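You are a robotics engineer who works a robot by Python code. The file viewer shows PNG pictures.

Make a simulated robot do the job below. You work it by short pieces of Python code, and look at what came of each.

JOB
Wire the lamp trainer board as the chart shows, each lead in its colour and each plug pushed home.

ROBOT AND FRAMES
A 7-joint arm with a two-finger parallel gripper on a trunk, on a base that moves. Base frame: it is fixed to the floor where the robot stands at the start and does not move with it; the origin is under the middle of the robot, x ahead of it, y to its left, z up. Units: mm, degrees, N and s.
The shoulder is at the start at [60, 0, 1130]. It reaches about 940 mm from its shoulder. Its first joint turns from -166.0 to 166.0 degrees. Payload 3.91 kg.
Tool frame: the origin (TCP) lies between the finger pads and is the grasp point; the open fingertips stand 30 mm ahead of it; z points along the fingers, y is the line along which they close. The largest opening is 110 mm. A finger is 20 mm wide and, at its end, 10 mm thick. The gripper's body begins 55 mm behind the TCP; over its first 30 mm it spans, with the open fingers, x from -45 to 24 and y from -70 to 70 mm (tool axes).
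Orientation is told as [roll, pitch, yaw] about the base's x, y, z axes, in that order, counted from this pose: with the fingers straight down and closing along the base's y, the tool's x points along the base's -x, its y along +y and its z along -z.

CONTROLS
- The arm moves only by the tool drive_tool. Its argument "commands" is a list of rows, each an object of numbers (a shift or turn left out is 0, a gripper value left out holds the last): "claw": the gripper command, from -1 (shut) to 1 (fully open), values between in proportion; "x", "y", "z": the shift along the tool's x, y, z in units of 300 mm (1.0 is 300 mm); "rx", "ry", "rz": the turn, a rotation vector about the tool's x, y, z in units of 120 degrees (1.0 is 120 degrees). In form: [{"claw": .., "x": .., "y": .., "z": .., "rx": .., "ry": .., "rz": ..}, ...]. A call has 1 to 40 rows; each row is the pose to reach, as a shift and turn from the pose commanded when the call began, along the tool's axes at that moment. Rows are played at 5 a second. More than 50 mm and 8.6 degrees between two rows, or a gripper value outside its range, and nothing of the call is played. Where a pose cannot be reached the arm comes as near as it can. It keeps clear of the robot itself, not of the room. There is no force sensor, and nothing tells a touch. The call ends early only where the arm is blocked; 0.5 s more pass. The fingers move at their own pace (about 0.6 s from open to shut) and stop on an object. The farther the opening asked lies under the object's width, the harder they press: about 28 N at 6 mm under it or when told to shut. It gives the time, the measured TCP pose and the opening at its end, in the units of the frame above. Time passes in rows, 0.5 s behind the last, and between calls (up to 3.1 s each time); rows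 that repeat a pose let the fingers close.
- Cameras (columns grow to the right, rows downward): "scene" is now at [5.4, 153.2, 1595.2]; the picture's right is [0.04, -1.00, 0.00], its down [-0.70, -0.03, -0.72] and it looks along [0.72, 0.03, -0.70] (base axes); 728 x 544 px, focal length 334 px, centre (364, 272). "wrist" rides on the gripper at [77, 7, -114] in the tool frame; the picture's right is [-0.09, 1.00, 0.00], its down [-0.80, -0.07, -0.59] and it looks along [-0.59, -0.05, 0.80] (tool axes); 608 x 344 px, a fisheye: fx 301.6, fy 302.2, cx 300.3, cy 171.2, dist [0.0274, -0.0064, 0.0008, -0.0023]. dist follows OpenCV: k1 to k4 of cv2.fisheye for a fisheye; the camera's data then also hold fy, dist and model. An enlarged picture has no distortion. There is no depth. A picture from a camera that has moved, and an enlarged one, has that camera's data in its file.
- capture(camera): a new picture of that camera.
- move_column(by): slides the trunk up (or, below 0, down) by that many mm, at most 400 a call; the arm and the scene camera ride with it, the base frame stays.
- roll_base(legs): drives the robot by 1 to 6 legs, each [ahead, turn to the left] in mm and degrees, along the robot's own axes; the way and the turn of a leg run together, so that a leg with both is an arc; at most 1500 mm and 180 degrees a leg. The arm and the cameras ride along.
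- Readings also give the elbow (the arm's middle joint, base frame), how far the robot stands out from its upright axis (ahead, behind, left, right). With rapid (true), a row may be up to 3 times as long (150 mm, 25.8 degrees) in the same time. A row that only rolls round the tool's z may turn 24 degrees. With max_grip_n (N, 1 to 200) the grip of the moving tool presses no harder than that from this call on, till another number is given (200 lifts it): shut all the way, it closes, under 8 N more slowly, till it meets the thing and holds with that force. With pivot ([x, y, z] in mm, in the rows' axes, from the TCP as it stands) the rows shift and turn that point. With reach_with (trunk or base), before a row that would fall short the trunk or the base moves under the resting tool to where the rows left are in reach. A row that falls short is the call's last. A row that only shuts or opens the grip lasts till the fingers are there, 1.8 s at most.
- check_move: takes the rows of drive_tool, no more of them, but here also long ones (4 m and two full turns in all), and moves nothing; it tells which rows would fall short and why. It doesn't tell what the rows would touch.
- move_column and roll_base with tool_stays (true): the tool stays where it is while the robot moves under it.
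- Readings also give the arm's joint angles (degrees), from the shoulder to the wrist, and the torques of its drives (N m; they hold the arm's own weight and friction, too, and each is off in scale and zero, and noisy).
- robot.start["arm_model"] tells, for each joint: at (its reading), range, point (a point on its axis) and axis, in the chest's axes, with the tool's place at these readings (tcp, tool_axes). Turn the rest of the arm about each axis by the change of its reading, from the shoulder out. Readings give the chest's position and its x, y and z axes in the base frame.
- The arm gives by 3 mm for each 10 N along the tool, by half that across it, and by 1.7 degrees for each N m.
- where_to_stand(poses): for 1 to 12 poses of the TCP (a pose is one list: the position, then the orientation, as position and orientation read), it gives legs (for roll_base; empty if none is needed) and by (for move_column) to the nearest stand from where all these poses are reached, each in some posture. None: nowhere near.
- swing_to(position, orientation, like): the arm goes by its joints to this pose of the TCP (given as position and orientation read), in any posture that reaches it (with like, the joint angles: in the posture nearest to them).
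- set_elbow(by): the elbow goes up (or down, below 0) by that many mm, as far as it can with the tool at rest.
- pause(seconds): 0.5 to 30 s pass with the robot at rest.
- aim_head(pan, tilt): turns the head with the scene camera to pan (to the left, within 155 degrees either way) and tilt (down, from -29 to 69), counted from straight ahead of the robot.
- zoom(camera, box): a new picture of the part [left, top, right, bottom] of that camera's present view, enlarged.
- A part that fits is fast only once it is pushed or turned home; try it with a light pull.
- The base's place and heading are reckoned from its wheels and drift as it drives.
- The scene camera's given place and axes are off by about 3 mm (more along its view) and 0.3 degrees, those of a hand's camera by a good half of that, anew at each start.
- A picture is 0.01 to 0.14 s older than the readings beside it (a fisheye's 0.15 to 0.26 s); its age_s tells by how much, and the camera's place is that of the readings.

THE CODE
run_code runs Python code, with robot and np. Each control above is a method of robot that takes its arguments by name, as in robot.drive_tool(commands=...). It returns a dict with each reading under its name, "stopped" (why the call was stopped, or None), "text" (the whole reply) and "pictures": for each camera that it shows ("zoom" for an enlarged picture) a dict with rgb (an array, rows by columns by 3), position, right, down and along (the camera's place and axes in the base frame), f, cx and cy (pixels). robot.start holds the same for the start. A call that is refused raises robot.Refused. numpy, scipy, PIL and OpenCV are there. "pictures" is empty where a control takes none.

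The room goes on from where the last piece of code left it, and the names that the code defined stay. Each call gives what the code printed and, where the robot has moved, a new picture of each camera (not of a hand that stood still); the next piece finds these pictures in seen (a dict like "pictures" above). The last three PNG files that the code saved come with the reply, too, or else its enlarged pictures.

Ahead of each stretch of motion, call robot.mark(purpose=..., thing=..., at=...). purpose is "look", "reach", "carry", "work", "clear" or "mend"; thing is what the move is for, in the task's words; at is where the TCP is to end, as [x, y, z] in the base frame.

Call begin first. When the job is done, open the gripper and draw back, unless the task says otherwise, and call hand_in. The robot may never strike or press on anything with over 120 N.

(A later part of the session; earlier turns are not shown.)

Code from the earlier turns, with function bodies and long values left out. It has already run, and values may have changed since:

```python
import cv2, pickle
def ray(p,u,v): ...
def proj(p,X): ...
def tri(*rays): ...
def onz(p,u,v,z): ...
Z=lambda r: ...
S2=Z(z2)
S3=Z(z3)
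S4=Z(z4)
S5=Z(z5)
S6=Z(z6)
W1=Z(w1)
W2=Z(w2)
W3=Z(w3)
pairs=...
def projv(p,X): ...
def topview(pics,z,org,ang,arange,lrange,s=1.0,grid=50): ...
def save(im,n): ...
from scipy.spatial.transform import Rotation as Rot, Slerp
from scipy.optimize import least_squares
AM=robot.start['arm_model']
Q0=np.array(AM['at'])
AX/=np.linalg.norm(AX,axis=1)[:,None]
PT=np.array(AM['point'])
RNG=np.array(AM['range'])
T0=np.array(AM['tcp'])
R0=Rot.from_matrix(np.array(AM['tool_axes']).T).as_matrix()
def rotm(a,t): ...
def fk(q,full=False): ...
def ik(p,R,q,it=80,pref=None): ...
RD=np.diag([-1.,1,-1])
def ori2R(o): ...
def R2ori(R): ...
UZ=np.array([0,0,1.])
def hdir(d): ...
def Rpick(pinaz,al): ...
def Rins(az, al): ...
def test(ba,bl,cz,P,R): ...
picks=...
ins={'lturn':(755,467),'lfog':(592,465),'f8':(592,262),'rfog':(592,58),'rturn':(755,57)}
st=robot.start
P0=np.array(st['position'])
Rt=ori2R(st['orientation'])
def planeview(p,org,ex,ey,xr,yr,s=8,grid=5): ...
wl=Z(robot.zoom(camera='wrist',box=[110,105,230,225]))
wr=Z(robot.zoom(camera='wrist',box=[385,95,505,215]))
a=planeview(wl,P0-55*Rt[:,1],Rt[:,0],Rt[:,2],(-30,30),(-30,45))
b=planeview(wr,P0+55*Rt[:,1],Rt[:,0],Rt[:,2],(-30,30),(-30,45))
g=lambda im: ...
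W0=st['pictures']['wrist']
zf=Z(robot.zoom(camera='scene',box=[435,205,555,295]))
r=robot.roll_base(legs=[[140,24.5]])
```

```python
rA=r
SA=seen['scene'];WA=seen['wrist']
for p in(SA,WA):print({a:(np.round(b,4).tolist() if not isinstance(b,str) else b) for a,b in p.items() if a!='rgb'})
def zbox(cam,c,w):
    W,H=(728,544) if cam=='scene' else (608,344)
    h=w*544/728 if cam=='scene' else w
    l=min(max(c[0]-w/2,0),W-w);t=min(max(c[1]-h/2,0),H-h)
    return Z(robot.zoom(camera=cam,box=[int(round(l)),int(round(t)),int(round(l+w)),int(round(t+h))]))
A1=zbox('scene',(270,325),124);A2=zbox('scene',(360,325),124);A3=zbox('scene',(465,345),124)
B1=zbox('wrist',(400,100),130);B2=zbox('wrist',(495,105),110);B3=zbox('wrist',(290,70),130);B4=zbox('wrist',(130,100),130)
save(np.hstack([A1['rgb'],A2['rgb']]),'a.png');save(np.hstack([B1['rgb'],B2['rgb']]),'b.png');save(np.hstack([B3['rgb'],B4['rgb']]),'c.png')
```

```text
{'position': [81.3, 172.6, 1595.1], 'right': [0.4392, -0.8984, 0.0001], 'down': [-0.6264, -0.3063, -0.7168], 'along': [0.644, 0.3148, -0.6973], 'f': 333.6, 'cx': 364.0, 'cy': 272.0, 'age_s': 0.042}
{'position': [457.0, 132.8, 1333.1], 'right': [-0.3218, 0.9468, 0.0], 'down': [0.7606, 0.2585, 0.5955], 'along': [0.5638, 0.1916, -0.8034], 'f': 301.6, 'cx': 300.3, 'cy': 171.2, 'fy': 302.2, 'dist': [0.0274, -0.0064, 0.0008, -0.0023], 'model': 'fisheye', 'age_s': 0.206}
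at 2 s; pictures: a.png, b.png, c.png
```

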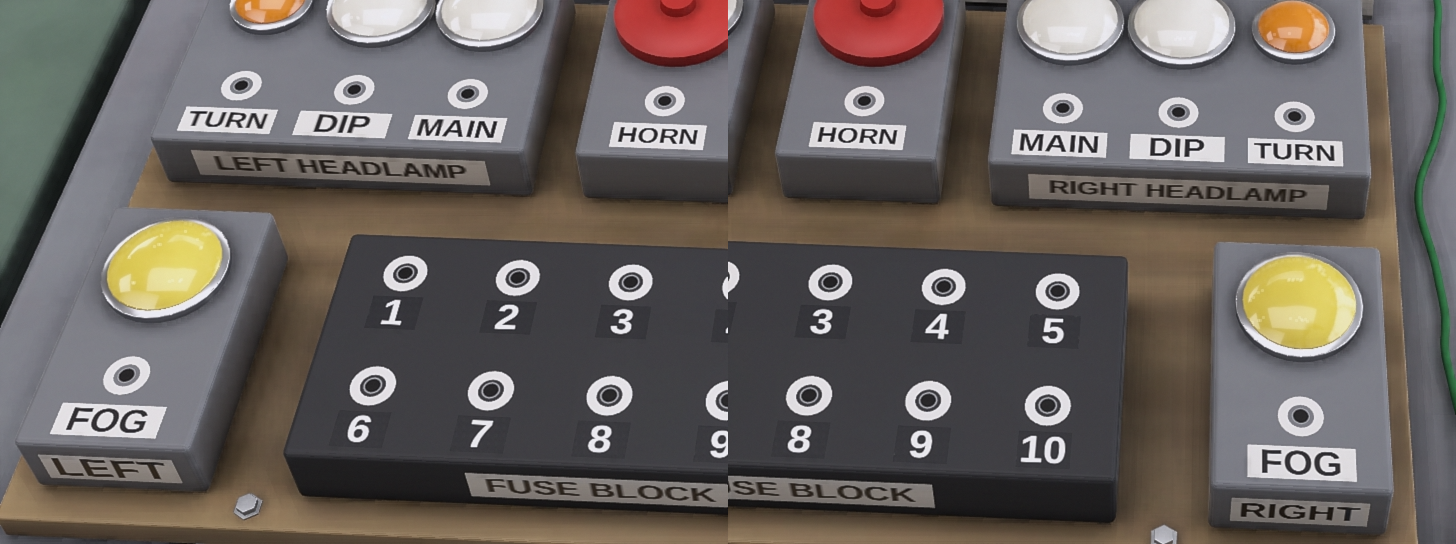

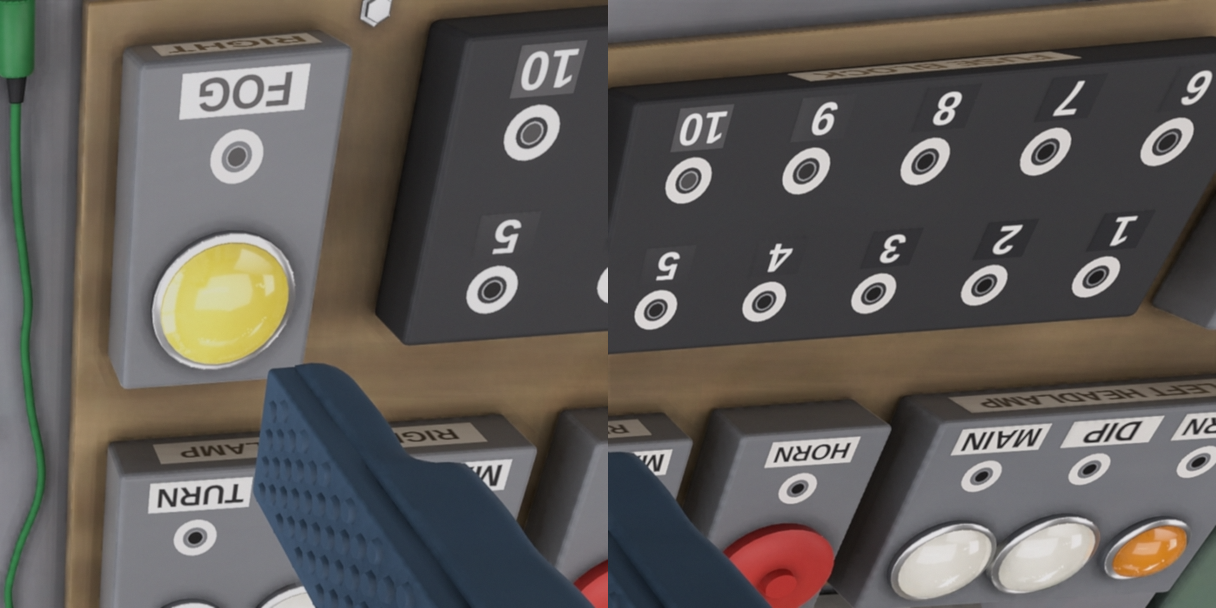

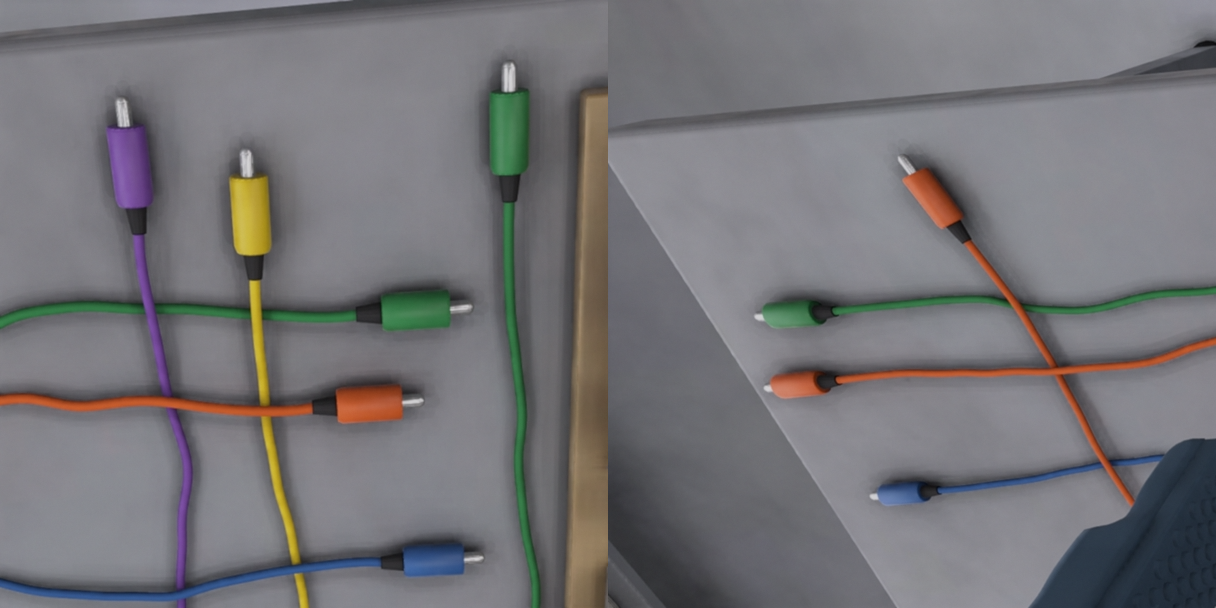

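```python
from scipy import ndimage as ndi
EX=np.array([1.,0,0]);EY=np.array([0,1.,0])
def samp(p,X,gray=True):
    u,v=projv(p,X);im=p['rgb'].astype(np.float32)
    if gray: im=im.min(2)
    return cv2.remap(im,(u-0.5).astype(np.float32),(v-0.5).astype(np.float32),cv2.INTER_LINEAR,borderValue=0)
def ring(p,X0,search=10,R=9.6,dbg=False):
    X0=np.array(X0,float);s=4;n=search+13
    g=np.arange(-n,n+1e-6,1/s);xx,yy=np.meshgrid(g,g)
    im=samp(p,X0+xx[...,None]*EX+yy[...,None]*EY)
    t=np.arange(-12,12+1e-6,1/s);tr=np.hypot(*np.meshgrid(t,t));T=((tr<R)&(tr>R*0.56)).astype(np.float32)
    c=cv2.matchTemplate(im,T,cv2.TM_CCOEFF_NORMED);iy,ix=np.unravel_index(c.argmax(),c.shape)
    C=X0+np.array([g[ix+48],g[iy+48],0]);sc=c.max()
    for it in range(2):
        th=np.radians(np.arange(0,360,6));rr=np.arange(R-2.4,R+2.4,0.1)
        pr=samp(p,C+rr[None,:,None]*np.stack([np.cos(th),np.sin(th),0*th],1)[:,None,:])
        pts=[]
        for k in range(len(th)):
            hi=pr[k,:6].mean();lo=pr[k,-6:].mean()
            if hi-lo<35 or hi<130:continue
            f=np.clip((pr[k]-lo)/(hi-lo),0,1);e=rr[0]+f.sum()*0.1-0.05
            pts.append([e*np.cos(th[k]),e*np.sin(th[k])])
        pts=np.array(pts)
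        if len(pts)<18:return None
        o=least_squares(lambda x:np.hypot(*(pts-x[:2]).T)-x[2],[0,0,R],loss='cauchy',f_scale=0.15)
        C=C+[o.x[0],o.x[1],0]
    return dict(uv=proj(p,C),C=C,r=o.x[2],n=len(pts),sc=sc,res=np.median(abs(o.fun)))
guessA={'lturn':(A1,241,85),'ldip':(A1,354,89),'lmain':(A1,467,93),'horn':(A2,136,101),'rmain':(A2,334,108),'rdip':(A2,450,112),'rturn':(A2,566,116),'lfog':(A1,126,375),'rfog':(A2,572,416),
'f1':(A1,405,273),'f2':(A1,517,277),'f3':(A2,102,282),'f4':(A2,215,286),'f5':(A2,329,291),'f6':(A1,372,385),'f7':(A1,490,390),'f8':(A2,80,395),'f9':(A2,200,400),'f10':(A2,319,405)}
OBS=[] # (view id, pic, point name, uv)
SK={}
for k,(p,u,v) in guessA.items():
    o=ring(p,onz(p,u,v,898),4);SK[k]=o['C'];OBS.append(('sA',p,k,o['uv']))
    print(k,o['C'],round(o['r'],2),o['n'],round(o['res'],2),end=' | ')
    for b in(B1,B2):
        uv=proj(b,SK[k])
        if 25<uv[0]<583 and 25<uv[1]<583:
            o=ring(b,SK[k],9)
            if o and o['sc']>0.6 and o['n']>45:OBS.append(('wA',b,k,o['uv']));print(o['C']-SK[k],round(o['r'],2),end=' ')
    if k in pairs:
        o=ring(S2,onz(S2,*pairs[k][0],898),4)
        if o:OBS.append(('s0',S2,k,o['uv']));print('s0',o['C']-SK[k],end='')
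        o=ring(W2,onz(W2,*pairs[k][1],898),5)
        if o and o['sc']>0.6:OBS.append(('w0',W2,k,o['uv']));print('w0',o['C']-SK[k],end='')
    print()
PA=np.array(rA['position']);RA=ori2R(rA['orientation'])
print(RA.T@(WA['position']-PA),[np.round(RA.T@WA[k],4).tolist() for k in('right','down','along')])
zfA=zbox('scene',(495,250),120)
im=cv2.resize(g(zfA['rgb'][380:520,30:600]),None,fx=2.5,fy=2.5,interpolation=cv2.INTER_CUBIC)
for sy in(-55,55):
    for sx in(-10,10):
        uv=(proj(zfA,PA+RA@[sx,sy,30])-[30,380])*2.5;cv2.circle(im,tuple(int(x) for x in uv),3,(255,0,0),-1)
save(im,'a.png')
```

```text
lturn [506.2 739.8 898. ] 9.5 60 0.05 | s0 [-6.8 -1.8  0. ]w0 [-9.5 -1.9  0. ]
ldip [527.8 689.6 898. ] 9.5 60 0.05 | [ 2.5 -2.   0. ] 9.54 s0 [-6.4 -1.5  0. ]w0 [-8.7 -1.8  0. ]
lmain [549.5 639.3 898. ] 9.51 60 0.04 | [ 2.6 -2.2  0. ] 9.55 s0 [-6.  -1.2  0. ]w0 [-8.1 -1.7  0. ]
horn [586.8 552.5 898. ] 9.51 60 0.04 | [ 2.8 -2.6  0. ] 9.56 s0 [-5.2 -0.7  0. ]
rmain [624.2 465.7 898. ] 9.51 60 0.03 | s0 [-4.3 -0.3  0. ]
rdip [645.9 415.3 898. ] 9.51 60 0.04 | s0 [-3.9 -0.   0. ]w0 [-5.  -1.8  0. ]
rturn [667.5 365.  898. ] 9.51 60 0.04 | [ 3.3 -3.8  0. ] 9.53 s0 [-3.4  0.1  0. ]w0 [-4.2 -1.9  0. ]
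lfog [355.9 675.  898. ] 9.46 60 0.04 | 
rfog [516.9 300.5 898. ] 9.48 60 0.02 | [ 2.5 -4.3  0. ] 9.5 s0 [-2.8 -1.   0. ]w0 [-4.5 -3.8  0. ]
f1 [450.3 602.  898. ] 9.57 60 0.04 | [ 2.2 -2.4  0. ] 9.6 s0 [-5.5 -1.8  0. ]w0 [-8.3 -2.8  0. ]
f2 [469.9 556.4 898. ] 9.57 60 0.04 | [ 2.3 -2.7  0. ] 9.6 s0 [-5.2 -1.6  0. ]w0 [-7.6 -2.8  0. ]
f3 [489.5 510.7 898. ] 9.57 60 0.03 | [ 2.4 -2.9  0. ] 9.6 s0 [-4.7 -1.4  0. ]w0 [-7.1 -2.8  0. ]
f4 [509.2 465.  898. ] 9.57 60 0.04 | [ 2.5 -3.2  0. ] 9.6 s0 [-4.3 -1.2  0. ]w0 [-6.5 -2.9  0. ]
f5 [528.9 419.3 898. ] 9.56 60 0.03 | [ 2.5 -3.5  0. ] 9.55 [ 2.6 -3.5  0. ] 9.6 s0 [-3.8 -0.9  0. ]w0 [-5.8 -2.9  0. ]
f6 [397.1 579.1 898. ] 9.55 60 0.03 | [ 2.  -2.6  0. ] 9.58 s0 [-5.3 -2.2 -0. ]w0 [-8.4 -3.4 -0. ]
f7 [416.8 533.5 898. ] 9.55 60 0.03 | [ 2.  -2.8  0. ] 9.58 s0 [-4.9 -2.   0. ]w0 [-7.8 -3.4  0. ]
f8 [436.4 487.8 898. ] 9.54 60 0.03 | [ 2.1 -3.1  0. ] 9.58 s0 [-4.5 -1.8  0. ]w0 [-7.3 -3.4  0. ]
f9 [456.  442.2 898. ] 9.55 60 0.03 | [ 2.2 -3.4  0. ] 9.58 s0 [-4.1 -1.5  0. ]w0 [-6.5 -3.5  0. ]
f10 [475.7 396.5 898. ] 9.55 60 0.04 | [ 2.2 -3.6  0. ] 9.54 [ 2.3 -3.6  0. ] 9.59 s0 [-3.7 -1.3  0. ]w0 [-6.  -3.6  0. ]
[  77.9    5.3 -114.2] [[-0.0876, 0.9961, 0.0016], [-0.7992, -0.0694, -0.597], [-0.5946, -0.0536, 0.8023]]
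at 2 s; pictures: a.png
```

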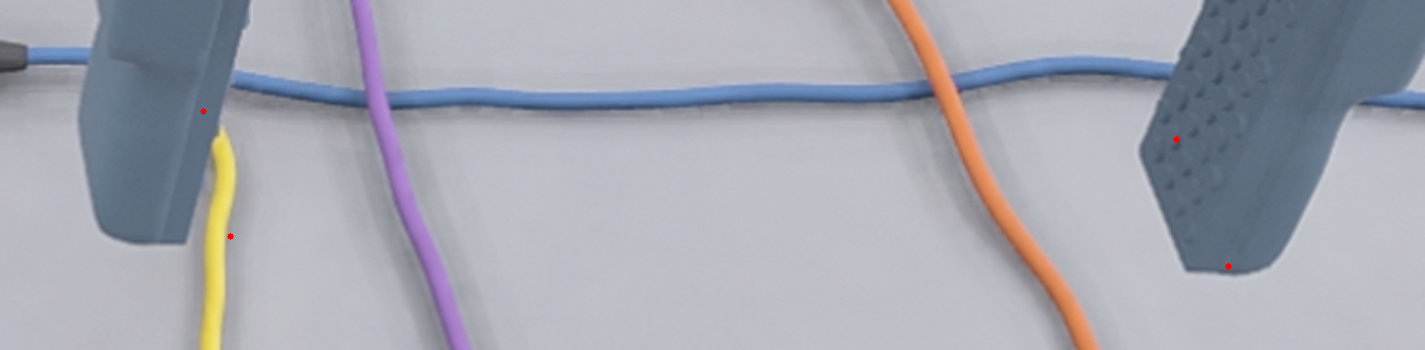

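```python
np.set_printoptions(precision=2,suppress=True,linewidth=170)
def camR(p):
    M=np.column_stack([p['right'],p['down'],p['along']]);U,_,V=np.linalg.svd(M);return U@V
def withpose(p,pos,R):
    q=dict(p);q['position']=np.array(pos);q['right'],q['down'],q['along']=R[:,0],R[:,1],R[:,2];return q
def rv(x): return Rot.from_rotvec(np.radians(x)).as_matrix()
def corr(p,e):
    R=camR(p);return withpose(p,p['position']+R@e[:3],R@rv(e[3:]))
names=list(guessA)
# plug points (tip / neck), all at one height
PO=[('sA',A3,None,None)]
extra={'gtip':[('s0',S4,(221,514)),('w0',W1,(357,161)),('wA',B3,(509,62))],'gneck':[('s0',S4,(179,418)),('w0',W1,(373,235)),('wA',B3,(509,202))],
'pneck':[('s0',S4,(516,309)),('w0',W1,(137,343)),('wA',B3,(139,235))],'g2tip':[('s0',S4,(184,332)),('w0',W1,(359,300)),('wA',B3,(473,308))],
'g2neck':[('s0',S4,(294,299)),('w0',W1,(279,332)),('wA',B3,(357,315))],'otip':[('s0',S6,(467,429)),('w0',W3,(281,272)),('wA',B4,(293,157))],
'oneck':[('s0',S6,(385,372)),('w0',W3,(349,318)),('wA',B4,(359,240))],'o2tip':[('s0',S4,(202,250)),('wA',B3,(424,400))],'o2neck':[('s0',S4,(309,219)),('wA',B3,(313,408))],
'b1tip':[('s0',S4,(91,139)),('wA',B3,(484,558))],'b1neck':[('s0',S4,(194,113)),('wA',B3,(382,563))]}
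en=list(extra)
FO=[('s',zfA,(1,1),np.array([186,243])/2.5+[30,380]),('s',zfA,(1,-1),np.array([1187,271])/2.5+[30,380]),('s',zfA,(-1,-1),np.array([1139,151])/2.5+[30,380]),
('w',wl,(1,-1),np.array([466,135])),('w',wl,(-1,-1),np.array([506,258])),('w',wr,(1,1),np.array([73,123])),('w',wr,(-1,1),np.array([58,251]))]
WN_p=np.array([77.5,6.4,-114.4]);WN_R=camR(dict(right=np.array([-0.0883,0.9961,0.0007]),down=np.array([-0.7995,-0.0705,-0.5967]),along=np.array([-0.5942,-0.0533,0.8026])))
def unpack(x):
    d={};i=0
    for k,n in(('es',6),('ew',6),('base',3),('ns0',6),('nsA',6),('nt0',6),('ntA',6),('zs',1),('zp',1),('fg',3),('sk',2*len(names)),('ex',2*len(en))):
        d[k]=x[i:i+n];i+=n
    return d
NX=6*6+3+2+3+2*len(names)+2*len(en)
def resid(x):
    d=unpack(x);res=[]
    Rb=rv([0,0,d['base'][2]]);tb=np.r_[d['base'][:2],0]
    tool={'0':(P0+d['nt0'][:3],Rt@rv(d['nt0'][3:])),'A':(PA+d['ntA'][:3],RA@rv(d['ntA'][3:]))}
    def cam(v,p):
        if v[0]=='s':q=corr(p,d['es']+d['ns'+v[1]]);pos,R=q['position'],camR(q)
        else:
            P,R=tool[v[1]];pos=P+R@(WN_p+WN_R@d['ew'][:3]);R=R@WN_R@rv(d['ew'][3:])
        if v[1]=='0':pos=Rb@pos+tb;R=Rb@R
        return withpose(p,pos,R)
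    cc={}
    def C(v,p):
        if (v,id(p)) not in cc:cc[(v,id(p))]=cam(v,p)
        return cc[(v,id(p))]
    for v,p,k,uv in OBS:
        i=names.index(k);res+=list((proj(C(v,p),np.r_[d['sk'][2*i:2*i+2],d['zs']])-uv)/0.3)
    for i,k in enumerate(en):
        for v,p,uv in extra[k]:res+=list((proj(C(v,p),np.r_[d['ex'][2*i:2*i+2],d['zp']])-uv)/1.5)
    for c,p,(sx,sy),uv in FO:
        t='A' if c=='s' else '0';P,R=tool[t];X=P+R@[sx*(10+d['fg'][0]),sy*(55+d['fg'][1]),30+d['fg'][2]]
        if t=='0':X=Rb@X+tb
        res+=list((proj(C(c+t,p),X)-uv)/1.5)
    res+=list(d['es']/[2.5,2.5,4,.3,.3,.3])+list(d['ew']/[1.5,1.5,2.5,.18,.18,.18])+list(d['base']/[5,5,1])+list(d['fg']/[.4,.7,.7])
    for k in('ns0','nsA','nt0','ntA'):res+=list(d[k]/[.5,.5,.5,.08,.08,.08])
    return np.array(res)
x0=np.zeros(NX);d=unpack(x0);d['zs'][:]=898;d['zp'][:]=850
d['sk'][:]=np.concatenate([SK[k][:2] for k in names]);d['ex'][:]=np.concatenate([onz(extra[k][-1][1],*extra[k][-1][2],850)[:2] for k in en])
o=least_squares(resid,x0,loss='soft_l1');d=unpack(o.x);sd=unpack(np.sqrt(np.diag(np.linalg.inv(o.jac.T@o.jac))))
print('rms',np.sqrt(np.mean(o.fun**2)))
for k in('es','ew','base','ns0','nsA','nt0','ntA','zs','zp','fg'):print(k,d[k],sd[k])
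SK={k:np.r_[d['sk'][2*i:2*i+2],d['zs']] for i,k in enumerate(names)}
EP={k:np.r_[d['ex'][2*i:2*i+2],d['zp']] for i,k in enumerate(en)}
u=SK['f6']-SK['f10'];TA=np.degrees(np.arctan2(u[1],u[0]))-90;print('table az',TA,np.linalg.norm(u))
AV=hdir(TA);LV=hdir(TA+90)
al=lambda X:np.array([X@AV,X@LV,X[2]]);xy=lambda a,l,z:a*AV+l*LV+z*UZ
for k in names:print(k,al(SK[k]),al(SK[k]-SK['f8']))
for k in en:print(k,al(EP[k]))
for k in('g','g2','o','o2','b1'):print(k,np.linalg.norm(EP[k+'tip']-EP[k+'neck']))
ES=d['es'].copy();EW=d['ew'].copy();D0=d
```

```text
rms 0.3645790392026967
es [ 4.81 -2.68 -3.07 -0.18 -0.06  0.08] [2.1  1.21 4.25 0.1  0.14 0.11]
ew [ 0.7  -1.27 -0.05  0.08  0.04  0.08] [0.34 0.5  1.3  0.09 0.1  0.09]
base [ 2.9   5.19 -0.45] [1.32 1.75 0.1 ]
ns0 [ 0.28  0.04 -0.28 -0.03  0.    0.01] [0.57 0.47 0.53 0.06 0.07 0.07]
nsA [-0.16 -0.12  0.22  0.01 -0.01  0.  ] [0.51 0.49 0.51 0.06 0.07 0.07]
nt0 [ 0.24  0.35 -0.1  -0.09 -0.02  0.11] [0.55 0.62 0.45 0.08 0.07 0.11]
ntA [-0.17 -0.33  0.02  0.05  0.02 -0.07] [0.51 0.6  0.44 0.08 0.07 0.1 ]
zs [900.4] [2.92]
zp [858.14] [3.35]
fg [-0.33  0.48  0.03] [0.14 0.43 0.68]
table az 23.207026033468452 199.00680011851804
lturn [755.09 477.15 900.4 ] [163.41 204.1    0.  ]
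ldip [755.05 422.37 900.4 ] [163.36 149.32   0.  ]
lmain [755.06 367.64 900.4 ] [163.37  94.59   0.  ]
horn [755.05 273.08 900.4 ] [163.37   0.03   0.  ]
rmain [755.08 178.51 900.4 ] [163.39 -94.54   0.  ]
rdip [755.07 123.76 900.4 ] [ 163.39 -149.29    0.  ]
rturn [755.08  69.   900.4 ] [ 163.39 -204.05    0.  ]
lfog [591.7  477.06 900.4 ] [  0.01 204.01   0.  ]
rfog [591.68  69.02 900.4 ] [  -0.01 -204.02    0.  ]
f1 [649.45 372.58 900.4 ] [57.76 99.53  0.  ]
f2 [649.45 322.81 900.4 ] [57.77 49.76  0.  ]
f3 [649.45 273.06 900.4 ] [57.77  0.01  0.  ]
f4 [649.46 223.31 900.4 ] [ 57.77 -49.74   0.  ]
f5 [649.45 173.55 900.4 ] [ 57.77 -99.5    0.  ]
f6 [591.68 372.55 900.4 ] [-0.  99.5  0. ]
f7 [591.69 322.8  900.4 ] [ 0.   49.75  0.  ]
f8 [591.69 273.05 900.4 ] [0. 0. 0.]
f9 [591.7  223.29 900.4 ] [  0.01 -49.76   0.  ]
f10 [591.68 173.55 900.4 ] [ -0.  -99.5   0. ]
gtip [531.91  -6.25 858.14]
gneck [576.71  -6.21 858.14]
pneck [ 577.11 -142.79  858.14]
g2tip [613.31 -20.48 858.14]
g2neck [612.41 -65.09 858.14]
otip [ 534.8  -375.91  858.14]
oneck [ 576.25 -361.06  858.14]
o2tip [648.13 -40.35 858.14]
o2neck [647.69 -85.07 858.14]
b1tip [720.18 -17.47 858.14]
b1neck [718.74 -61.7  858.14]
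g 44.79830054705235
g2 44.61816870800511
o 44.02638991632131
o2 44.722423946608615
b1 44.246056193207814
at 2 s; pictures: none, as the robot has not moved
```

```python
def resid2(x):
    d=unpack(x);i,j=names.index('f6'),names.index('f10')
    return np.r_[resid(x),(np.linalg.norm(d['sk'][2*i:2*i+2]-d['sk'][2*j:2*j+2])-200)/0.15]
o=least_squares(resid2,o.x,loss='soft_l1');d=unpack(o.x);sd=unpack(np.sqrt(np.diag(np.linalg.inv(o.jac.T@o.jac))))
for k in('es','ew','base','nsA','ntA','zs','zp','fg'):print(k,d[k],sd[k])
SK={k:np.r_[d['sk'][2*i:2*i+2],d['zs']] for i,k in enumerate(names)}
EP={k:np.r_[d['ex'][2*i:2*i+2],d['zp']] for i,k in enumerate(en)}
u=SK['f6']-SK['f10'];TA=np.degrees(np.arctan2(u[1],u[0]))-90;AV=hdir(TA);LV=hdir(TA+90)
ES=d['es'].copy();EW=d['ew'].copy();D0=d;ZS=float(d['zs'][0]);ZP=float(d['zp'][0])
BM={k:al(SK[k]-SK['f8']) for k in names}
print(TA,al(SK['f8']),{k:v[:2].round(2).tolist() for k,v in BM.items()})
WC_p=WN_p+WN_R@EW[:3];WC_R=WN_R@rv(EW[3:])
def wcam(p,P,R): return withpose(p,P+R@WC_p,R@WC_R)
def scam(p): return corr(p,ES)
PAc,RAc=PA+d['ntA'][:3],RA@rv(d['ntA'][3:])
b3=wcam(B3,PAc,RAc)
ims=[]
for k in('g','g2','o2'):
    p=EP[k+'tip']-EP[k+'neck'];p/=np.linalg.norm(p)
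    ims.append(planeview(b3,EP[k+'tip'],-p,np.cross(UZ,p),(-5,55),(-12,12),s=16,grid=5))
save(np.vstack(ims),'a.png')
tv=topview([scam(SA),scam(A1),scam(A2),scam(A3)],ZP,(0,0),TA,(480,1120),(-580,600),1.2);save(tv,'b.png')
```

```text
es [ 4.1  -2.74 -5.52 -0.18 -0.08  0.08] [1.75 1.21 1.43 0.1  0.14 0.11]
ew [ 0.67 -1.24 -0.52  0.07  0.05  0.08] [0.33 0.51 1.13 0.09 0.1  0.09]
base [ 2.38  4.33 -0.45] [0.99 1.04 0.1 ]
nsA [-0.16 -0.12  0.21  0.01 -0.01  0.  ] [0.51 0.49 0.5  0.06 0.07 0.07]
ntA [-0.16 -0.32  0.02  0.05  0.02 -0.06] [0.51 0.59 0.44 0.08 0.07 0.1 ]
zs [898.79] [1.11]
zp [856.3] [1.3]
fg [-0.3   0.66  0.08] [0.14 0.35 0.68]
23.205541226043593 [592.08 274.71 898.79] {'lturn': [164.22, 205.16], 'ldip': [164.17, 150.1], 'lmain': [164.18, 95.1], 'horn': [164.17, 0.06], 'rmain': [164.19, -94.97], 'rdip': [164.18, -149.99], 'rturn': [164.18, -205.01], 'lfog': [0.01, 205.04], 'rfog': [-0.01, -205.02], 'f1': [58.05, 100.04], 'f2': [58.05, 50.02], 'f3': [58.05, 0.02], 'f4': [58.06, -49.98], 'f5': [58.05, -99.98], 'f6': [-0.0, 100.0], 'f7': [0.0, 50.0], 'f8': [0.0, 0.0], 'f9': [0.01, -50.01], 'f10': [-0.0, -99.99]}
at 2 s; pictures: a.png, b.png
```

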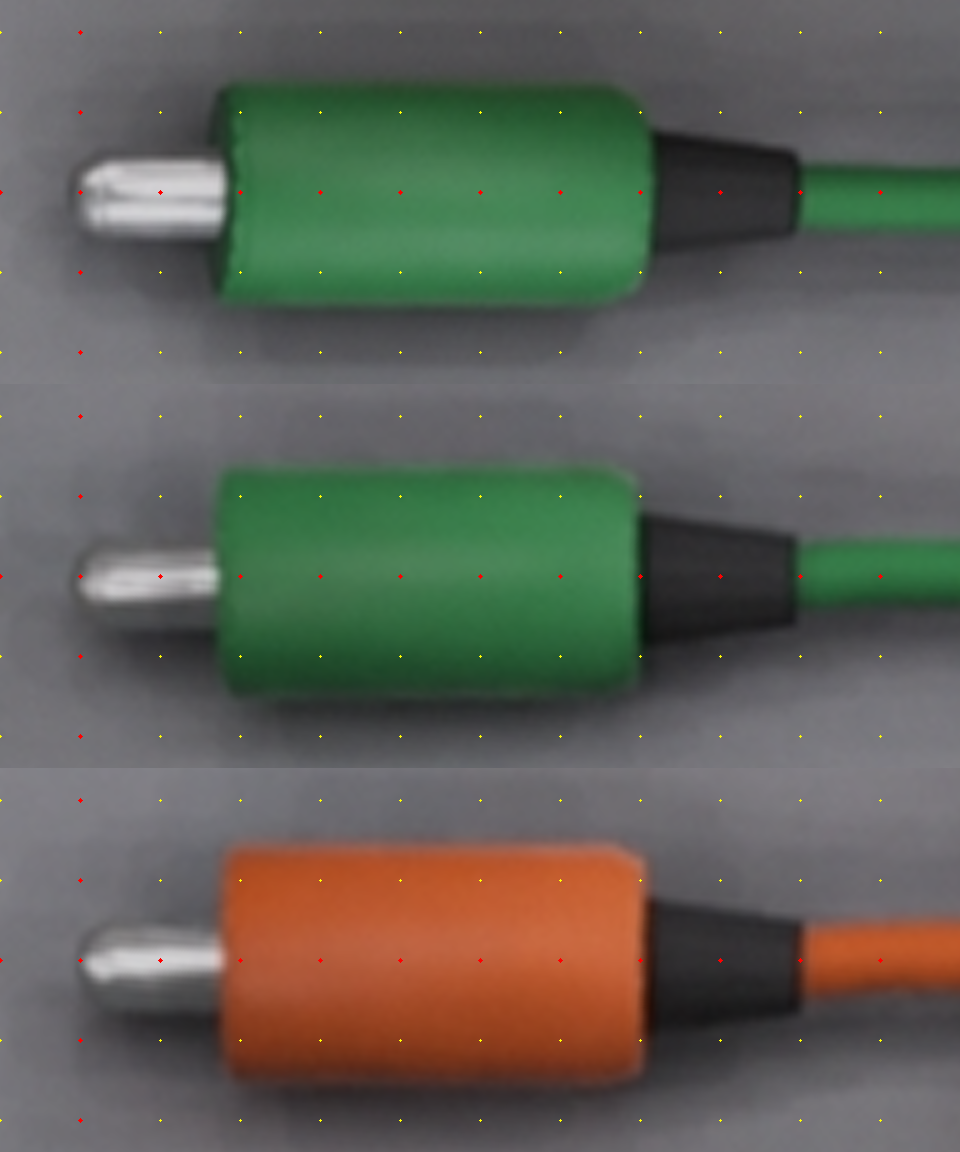

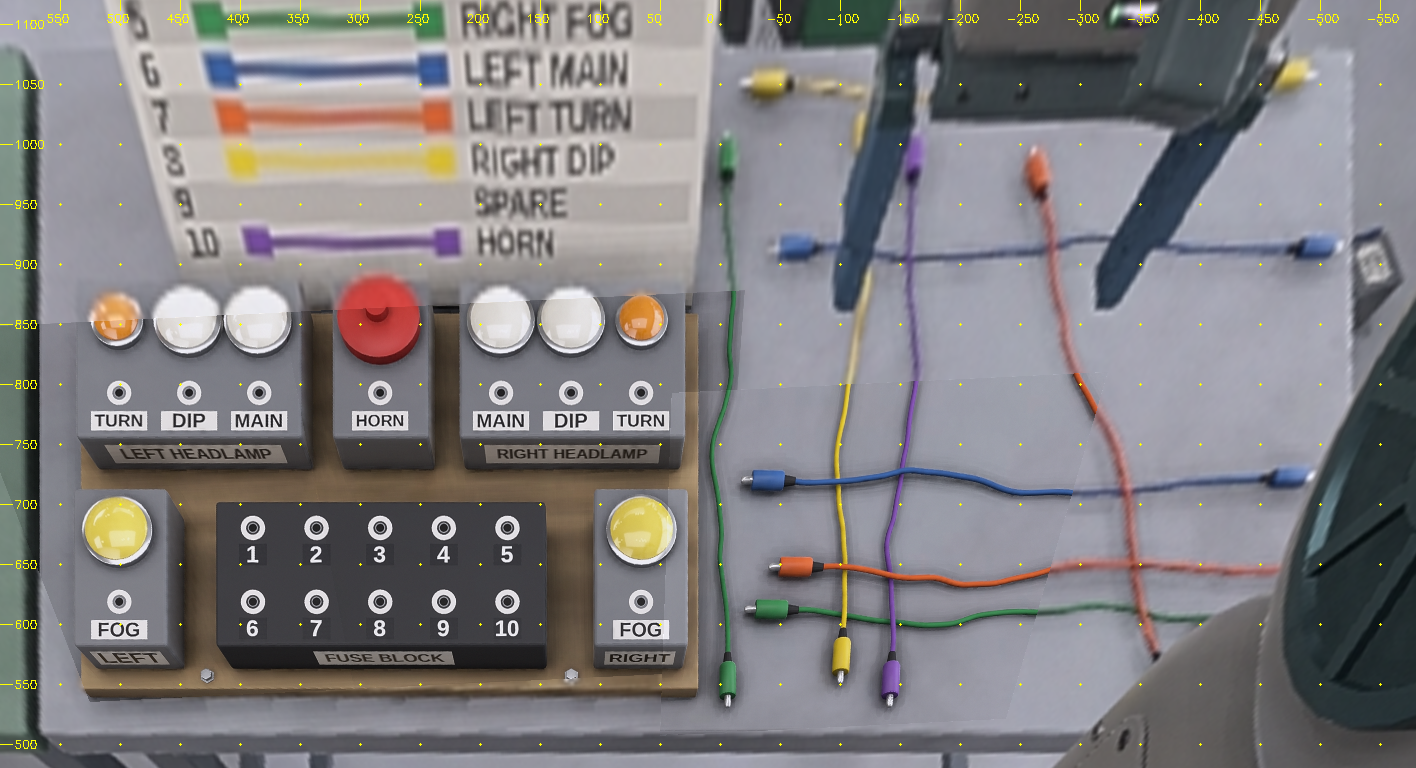

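```python
lib=r'''
HUE={'orange':9,'yellow':25,'green':66,'blue':108,'purple':139}
def cmask(rgb,col):
    h=cv2.cvtColor(np.ascontiguousarray(rgb),cv2.COLOR_RGB2HSV).astype(int)
    dh=np.abs((h[...,0]-HUE[col]+90)%180-90)
    return (dh<{'orange':9,'yellow':8,'green':18,'blue':7,'purple':14}[col])&(h[...,1]>(115 if col=='blue' else 80))&(h[...,2]>(70 if col=='blue' else 35))
def unit(v): v=np.array(v,float);return v/np.linalg.norm(v)
def outline(C,T,p,RB=7.0):
    # 3D points on the body's silhouette; T pin tip, p axis toward the tip
    F=T-9*p;v=C-F;vp=v-(v@p)*p;dist=np.linalg.norm(vp);e1=vp/dist;e2=np.cross(p,e1)
    ph=np.arccos(min(RB/dist,1));pts=[];nrm=[];kind=[]
    for sg in(1,-1):
        n=np.cos(ph)*e1+sg*np.sin(ph)*e2
        for s in np.arange(1.5,23.1,0.75):pts.append(F-s*p+RB*n);nrm.append(n);kind.append(0)
    front=(v@p)>0
    for t in np.radians(np.arange(-66,67,6)):
        n=(-1 if front else 1)*np.cos(t)*e1+np.sin(t)*e2
        if abs(np.sin(t))*RB>3.0 or (not front and abs(v@p)/dist>0.1):pts.append(F+RB*n);nrm.append(unit(p+0.5*n));kind.append(1)
    B=T-35*p;back=((C-B)@p)<0
    for t in np.radians(np.arange(-48,49,6)):
        n=(-1 if back else 1)*np.cos(t)*e1+np.sin(t)*e2
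        if not back and abs((C-B)@p)/dist>0.15:pts.append(B+0.3*p+(RB-1.2)*n);nrm.append(-p);kind.append(2)
    return np.array(pts),np.array(nrm),np.array(kind)
def pv(p,X): return np.stack(projv(p,X),-1)
def edges(pic,T,p,col,w,RB=7.0):
    X,N,kind=outline(pic['position'],T,p,RB);uv=pv(pic,X);sc=pic['f']/((T-pic['position'])@pic['along'])
    ax=unit(proj(pic,T)-proj(pic,T-20*p));n=np.zeros_like(uv)
    for i in range(len(X)):
        if kind[i]==0:
            m=np.array([-ax[1],ax[0]]);n[i]=m*np.sign(m@(proj(pic,X[i]+N[i])-uv[i]))
        else:
            c=T-(9 if kind[i]==1 else 35)*p;t=np.cross(p,X[i]-c);t=proj(pic,X[i]+0.05*t)-uv[i];m=unit([-t[1],t[0]]);n[i]=m*np.sign(m@ax)*(1 if kind[i]==1 else -1)
    st=0.5;ts=np.arange(-(w+1.2)*sc,(w+1.2)*sc,st);Q=(uv[:,None]+ts[None,:,None]*n[:,None]-0.5).astype(np.float32)
    im=pic.setdefault('_f',pic['rgb'].astype(np.float32));mk=pic.setdefault('_m'+col,cmask(pic['rgb'],col).astype(np.float32))
    pr=cv2.remap(im,Q[...,0],Q[...,1],cv2.INTER_LINEAR,borderMode=cv2.BORDER_REPLICATE);mm=cv2.remap(mk,Q[...,0],Q[...,1],cv2.INTER_LINEAR)
    gr=np.linalg.norm(ndi.gaussian_filter1d(pr,2.0,axis=1,order=1),axis=2);k=max(int(0.9*sc/st),5)
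    ins=np.roll(mm,k,1);out=np.roll(mm,-k,1);s=gr*ins*(1-0.9*out);s[:,:k+1]=0;s[:,-k-1:]=0
    E=np.zeros_like(uv);ok=np.zeros(len(X),bool)
    for i in range(len(X)):
        j=s[i].argmax()
        if s[i,j]<0.8:continue
        for _ in range(4):
            if 1<j<len(ts)-2:j+=int(np.argmax(gr[i,j-1:j+2]))-1
        a,b,c=gr[i,j-1:j+2];dj=np.clip(0.5*(a-c)/(a-2*b+c-1e-9),-1,1);E[i]=uv[i]+(ts[j]+dj*st)*n[i];ok[i]=True
    return X,N,kind,E,n,ok,sc
def fitplug(pics,T,p,col,prior,ws=(3,1.5,0.8,0.6),RB=7.0,smin=0,smax=99):
    T=np.array(T,float);p=unit(p)
    for w in ws:
        ed=[edges(pic,T,p,col,w,RB) for pic in pics]
        a=unit(np.cross(p,[0.3,0.5,0.81]));b=np.cross(p,a);M=T-22*p
        def pose(x):
            R=rv(a*x[3]+b*x[4]);return M+x[:3]+22*R@p,R@p,R
        def res(x):
            T2,p2,R=pose(x);out=[]
            for pic,(X,N,kind,E,n,ok,sc) in zip(pics,ed):
                s=(T-X)@p;o=ok&(s>=smin)&(s<=smax)
                out.append((((pv(pic,(X-M)@R.T+M+x[:3])-E)*n).sum(1)/sc/np.where(kind==2,0.4,0.12))[o])
            return np.r_[np.concatenate(out),prior(T2,p2)]
        nres=len(res(np.zeros(5)))-len(prior(T,p))
        def loss(z):
            r=np.array([z,np.ones_like(z),np.zeros_like(z)]);c=(w/0.6)**2;t=1+z[:nres]/c
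            r[0,:nres]=c*np.log(t);r[1,:nres]=1/t;r[2,:nres]=-1/t**2/c;return r
        o=least_squares(res,np.zeros(5),loss=loss);T,p,_=pose(o.x)
    info=dict(n=nres,inl=int((abs(o.fun[:nres])<1.5).sum()),med=float(np.median(abs(o.fun[:nres]))*0.12) if nres else -1,ed=ed)
    return T,p,info
def drawplug(pic,T,p,ed=None,crop=None,extra=()):
    im=(255*(pic['rgb']/255.)**0.8).astype(np.uint8).copy()
    a=unit(np.cross(p,pic['position']-T));b=np.cross(p,a);f=lambda X:tuple(int(round(x*16)) for x in proj(pic,X)-0.5)
    for s,r in((9,7),(35,6),(45,2.7),(2.5,2.5)):
        for t in np.radians(np.arange(0,360,15)):cv2.circle(im,f(T-s*p+r*(np.cos(t)*a+np.sin(t)*b)),8,(255,255,255) if s!=2.5 else (255,0,0),-1,cv2.LINE_AA,4)
    cv2.circle(im,f(T),24,(255,0,0),-1,cv2.LINE_AA,4)
    if ed is not None:
        for e in ed[3][ed[5]]:cv2.circle(im,tuple(int(round(x*16)) for x in e-0.5),10,(0,255,255),-1,cv2.LINE_AA,4)
    for X in extra:cv2.circle(im,f(X),24,(255,0,255),-1,cv2.LINE_AA,4)
    return im
ALP=50.
def grasp_pose(T,p,alp=None,clear=1.2,az=None):
    # lying plug: low pad corner `clear` above the table, body centre 3.5 ahead of that corner
    alp=ALP if alp is None else alp
    az=np.degrees(np.arctan2(p[1],p[0])) if az is None else az
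    R=Rpick(az,alp);c=T-22*p-3.0*hdir(az)-(7-clear)*UZ
    return c-R@np.array([-10,0,30.]),R
def cl(mm): return float(np.clip(mm/55-1,-1,1))
def plan(wps,start=None,vmax=42,wmax=8.0,vend=10,vstart=14):
    # wps: list of (P,R,opening); smooth curve through them, eased at both ends
    from scipy.interpolate import PchipInterpolator
    from scipy.spatial.transform import RotationSpline
    W=[start or (CMD[0],CMD[1],CMD[2])]+list(wps)
    t=[0]
    for a,b in zip(W[:-1],W[1:]):t.append(t[-1]+max(np.linalg.norm(b[0]-a[0])/vmax,np.degrees(Rot.from_matrix(a[1].T@b[1]).magnitude())/wmax,1e-3))
    t=np.array(t);fp=PchipInterpolator(t,np.array([al(w[0]) for w in W]));sl=Slerp(t,Rot.from_matrix([w[1] for w in W]))
    u=np.linspace(0,t[-1],600);Ps=fp(u);Rs=sl(u)
    dp=np.linalg.norm(np.diff(Ps,axis=0),axis=1);dr=np.degrees((Rs[:-1].inv()*Rs[1:]).magnitude())
    c=np.r_[0,np.cumsum(np.maximum(dp/vmax,dr/wmax))]
    v=np.minimum(1,np.minimum(np.sqrt((vstart/vmax)**2*0.25+0.7*c),np.sqrt((vend/vmax)**2*0.25+0.45*(c[-1]-c))))
    tt=np.r_[0,np.cumsum(np.diff(c)/(0.5*(v[1:]+v[:-1])))];n=max(int(np.ceil(tt[-1])),1)
    us=np.clip(np.interp(np.linspace(0,tt[-1],n+1)[1:],tt,u),0,t[-1])
    return [(xy(*fp(x)),sl(x).as_matrix(),float(np.interp(x,t,[w[2] for w in W]))) for x in us]
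def torows(path):
    P,R=CMD[0],CMD[1];rows=[]
    for p,r,o in path:
        s=R.T@(p-P)/300;w=np.degrees(Rot.from_matrix(R.T@r).as_rotvec())/120
        rows.append(dict(claw=cl(o),x=float(s[0]),y=float(s[1]),z=float(s[2]),rx=float(w[0]),ry=float(w[1]),rz=float(w[2])))
    return rows
def chk(path):
    t=robot.check_move(commands=torows(path[:40]))['text'];print(len(path),'rows:',t);return t
def meas(r):
    return np.array(r['position']),ori2R(r['orientation'])
LOG=[]
def go(path,free=True,quiet=False,**kw):
    global CMD,LAST
    while path:
        part,path=path[:40],path[40:]
        r=robot.drive_tool(commands=torows(part),**kw);LAST=r;P,R=meas(r);CMD=[part[-1][0].copy(),part[-1][1].copy(),part[-1][2]]
        e=P-CMD[0];w=np.degrees(Rot.from_matrix(R@CMD[1].T).as_rotvec());LOG.append((CMD[0].copy(),CMD[1].copy(),r))
        if not quiet:print('t',r['time_s'],'at',al(P),'err',al(e),'rot',al(w),'open',r['opening'],'q',r['joint angles'],'chest z',r['chest position'][2])
        if r['stopped'] or np.linalg.norm(e)>15:
            print('STOPPED',r['stopped'],r['text']);CMD=[P,R,CMD[2]];raise RuntimeError('stopped')
        if free:CMD[0]=CMD[0]+0.3*e;CMD[1]=rv(0.3*w)@CMD[1]
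    return r
def simq(path,q=None,r=None):
    r=r or LAST;q=np.array(r['joint angles'] if q is None else q,float);C=np.array(r['chest position']);Rc=np.array(r['chest axes']).T;out=[]
    for p,R,o in path:
        q,e=ik(Rc.T@(p-C),Rc.T@R,q,22);out.append(np.r_[q,e])
    return np.array(out)
def toolpose(r):
    # mean of the TCP reading and of the hand camera's reading
    P,R=meas(r)
    if 'wrist' in r['pictures']:
        w=r['pictures']['wrist'];R2=camR(w)@WN_R.T;R=R@rv(0.5*np.degrees(Rot.from_matrix(R.T@R2).as_rotvec()));P=0.6*P+0.4*(w['position']-R@WN_p)
    return P,R
def wz(X,mm=62,pose=None):
    P,R=pose or toolpose(LAST);w=wcam(WA,P,R);uv=proj(w,X);px=max(mm*301.6/np.linalg.norm(X-w['position']),60)
    return wcam(zbox('wrist',uv,px),P,R)
def sz(X,px=122):
    s=scam(robot.capture(camera='scene')['pictures']['scene']);return scam(zbox('scene',proj(s,X),px))
'''
open('lib.py','w').write(lib);exec(lib)
CMD=[PAc.copy(),RAc.copy(),110.];LAST=rA
def lying(z,sz_=0.3,st=1.0): return lambda T,p:np.array([((T-22*p)[2]-z)/sz_,np.degrees(p[2])/st])
for k,col in(('o2','orange'),('b1','blue'),('g2','green'),('g','green')):
    T,p,inf=fitplug([b3],EP[k+'tip'],EP[k+'tip']-EP[k+'neck'],col,lying(ZP))
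    print(k,al(T),al(p),inf['n'],inf['inl'],inf['med'])
    T2,p2,inf2=fitplug([b3],T,p,col,lying(ZP,30));print('   free z',al(T2))
    if k=='o2':To,po=T,p;save(drawplug(b3,T,p,inf['ed'][0]),'a.png')
G,RG=grasp_pose(To,po);H=G+32*UZ-14*RG[:,2]
path=plan([(H,RG,26)]);chk(path);print(simq(path)[::2].round(0))
```

```text
o2 [648.49 -40.36 855.84] [ 0.01  1.   -0.01] 72 40 0.10182712816457125
   free z [656.83 -40.01 834.37]
b1 [720.75 -17.39 855.97] [ 0.03  1.   -0.01] 69 39 0.09182162353079919
   free z [759.22 -12.78 784.82]
g2 [613.21 -20.25 855.84] [ 0.02  1.   -0.01] 72 41 0.10352796294334642
   free z [617.86 -19.41 841.16]
g [532.01  -6.07 855.93] [-1.   -0.01 -0.  ] 89 64 0.0935955151591342
   free z [534.43  -4.98 847.59]
16 rows: every row is in reach
[[ 15.  -3.   7. 114.   1.  69.  -6.   0.]
 [ 15.   4.   5. 114.   6.  68.   0.   0.]
 [ 16.  12.   3. 113.  12.  67.   6.   0.]
 [ 18.  20.   1. 112.  19.  66.  11.   0.]
 [ 21.  28.   1. 110.  27.  66.  16.   0.]
 [ 24.  36.   1. 108.  35.  65.  20.   0.]
 [ 27.  44.   2. 106.  43.  64.  24.   0.]
 [ 29.  49.   3. 105.  47.  63.  27.   0.]]
at 2 s; pictures: scene, wrist, a.png
```

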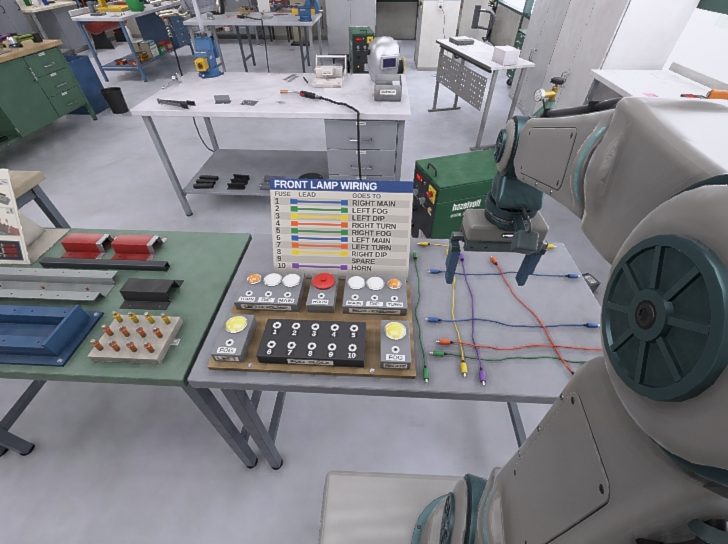

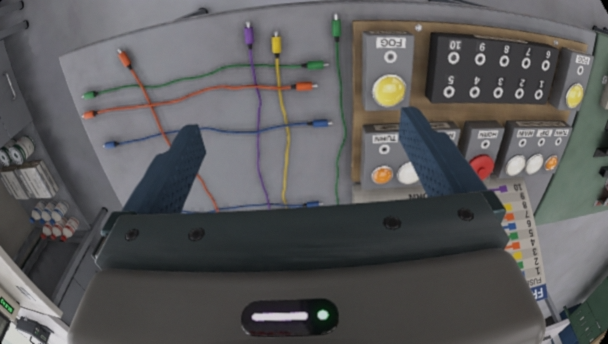

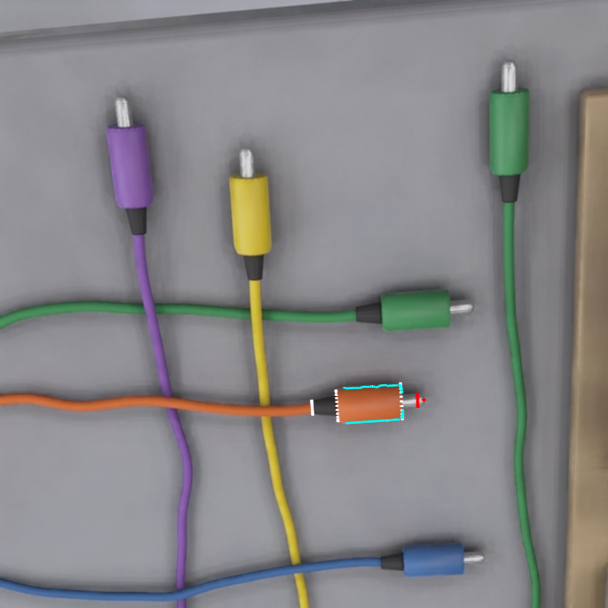

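```python
robot.mark(purpose='reach',thing='orange lead, first plug',at=G.round().tolist())
r=go(path)
w=wz(To-22*po)
T,p,inf=fitplug([w],To,po,'orange',lying(ZP,30,3));print(al(T),al(p),inf['n'],inf['inl'],inf['med'])
T1,p1,inf1=fitplug([w],To,po,'orange',lying(ZP,0.05));print(al(T1),al(p1),inf1['n'],inf1['inl'],inf1['med'])
s=sz(To)
print('tri',al(tri(ray(w,*proj(w,T)),(b3['position'],unit(To-b3['position'])))[0]))
save(np.hstack([drawplug(w,T,p,inf['ed'][0])[:544],drawplug(s,T1,p1)]),'a.png')
```

```text
t 5.5 at [648.97 -93.48 918.9 ] err [ 1.11 -0.84  0.6 ] rot [0.   0.13 0.14] open 26.0 q [29.2, 49.5, 2.4, 104.4, 47.9, 63.5, 27.2] chest z 1130.1
[648.13 -40.09 851.91] [ 0.03  1.   -0.08] 81 81 0.03665728873062042
[648.3  -41.11 855.69] [ 0.03  1.   -0.03] 81 73 0.07607910324939843
tri [648.61 -40.7  854.29]
at 5 s; pictures: scene, wrist, a.png
```

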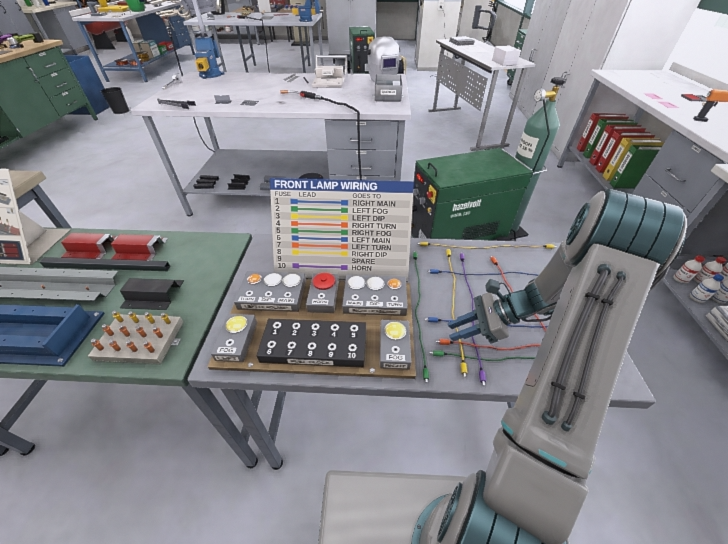

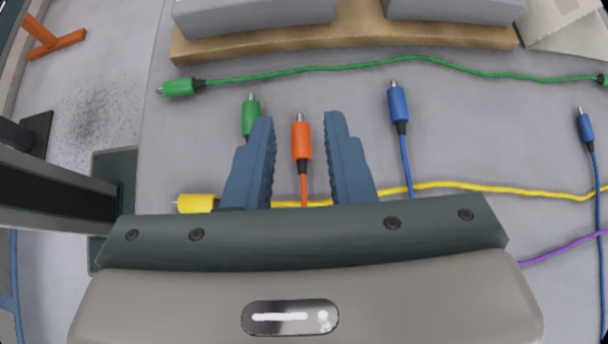

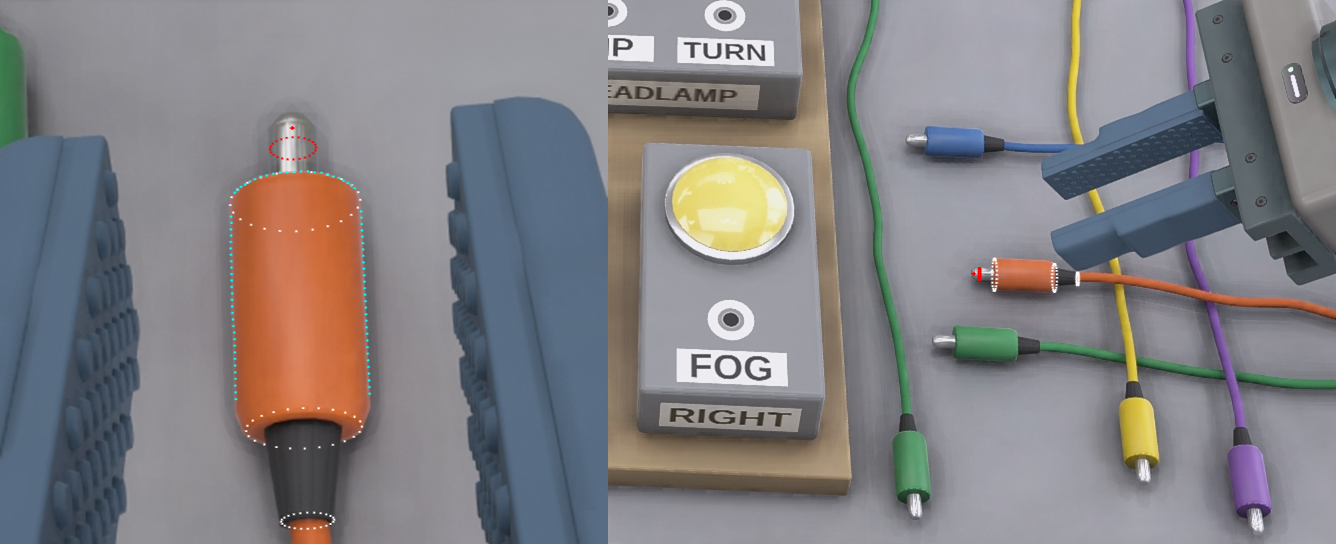

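```python
w=wz(To-22*po,50)
pf=unit([p1[0],p1[1],0]);Tf=T1.copy();Tf[2]=856
a=planeview(w,Tf,-pf,np.cross(UZ,pf),(-5,50),(-10,10),s=24,grid=0)
for x in range(-4,50):cv2.line(a,(int((x+5)*24),236),(int((x+5)*24),244 if x%5 else 256),(255,255,0),1)
for y in range(-9,10):cv2.line(a,(600,int((y+10)*24)),(608 if y%5 else 620,int((y+10)*24)),(255,255,0),1)
s2=sz(To,60);v=unit(s2['position']-Tf);e2=unit(np.cross(v,pf))
b=planeview(s2,Tf,-pf,e2,(-5,50),(-10,10),s=24,grid=5)
save(np.vstack([a,b]),'a.png');print(al(w['position']-Tf),al(v))
```

```text
[  7.8  -89.21 196.53] [-0.55  0.18  0.81]
at 5 s; pictures: a.png
```

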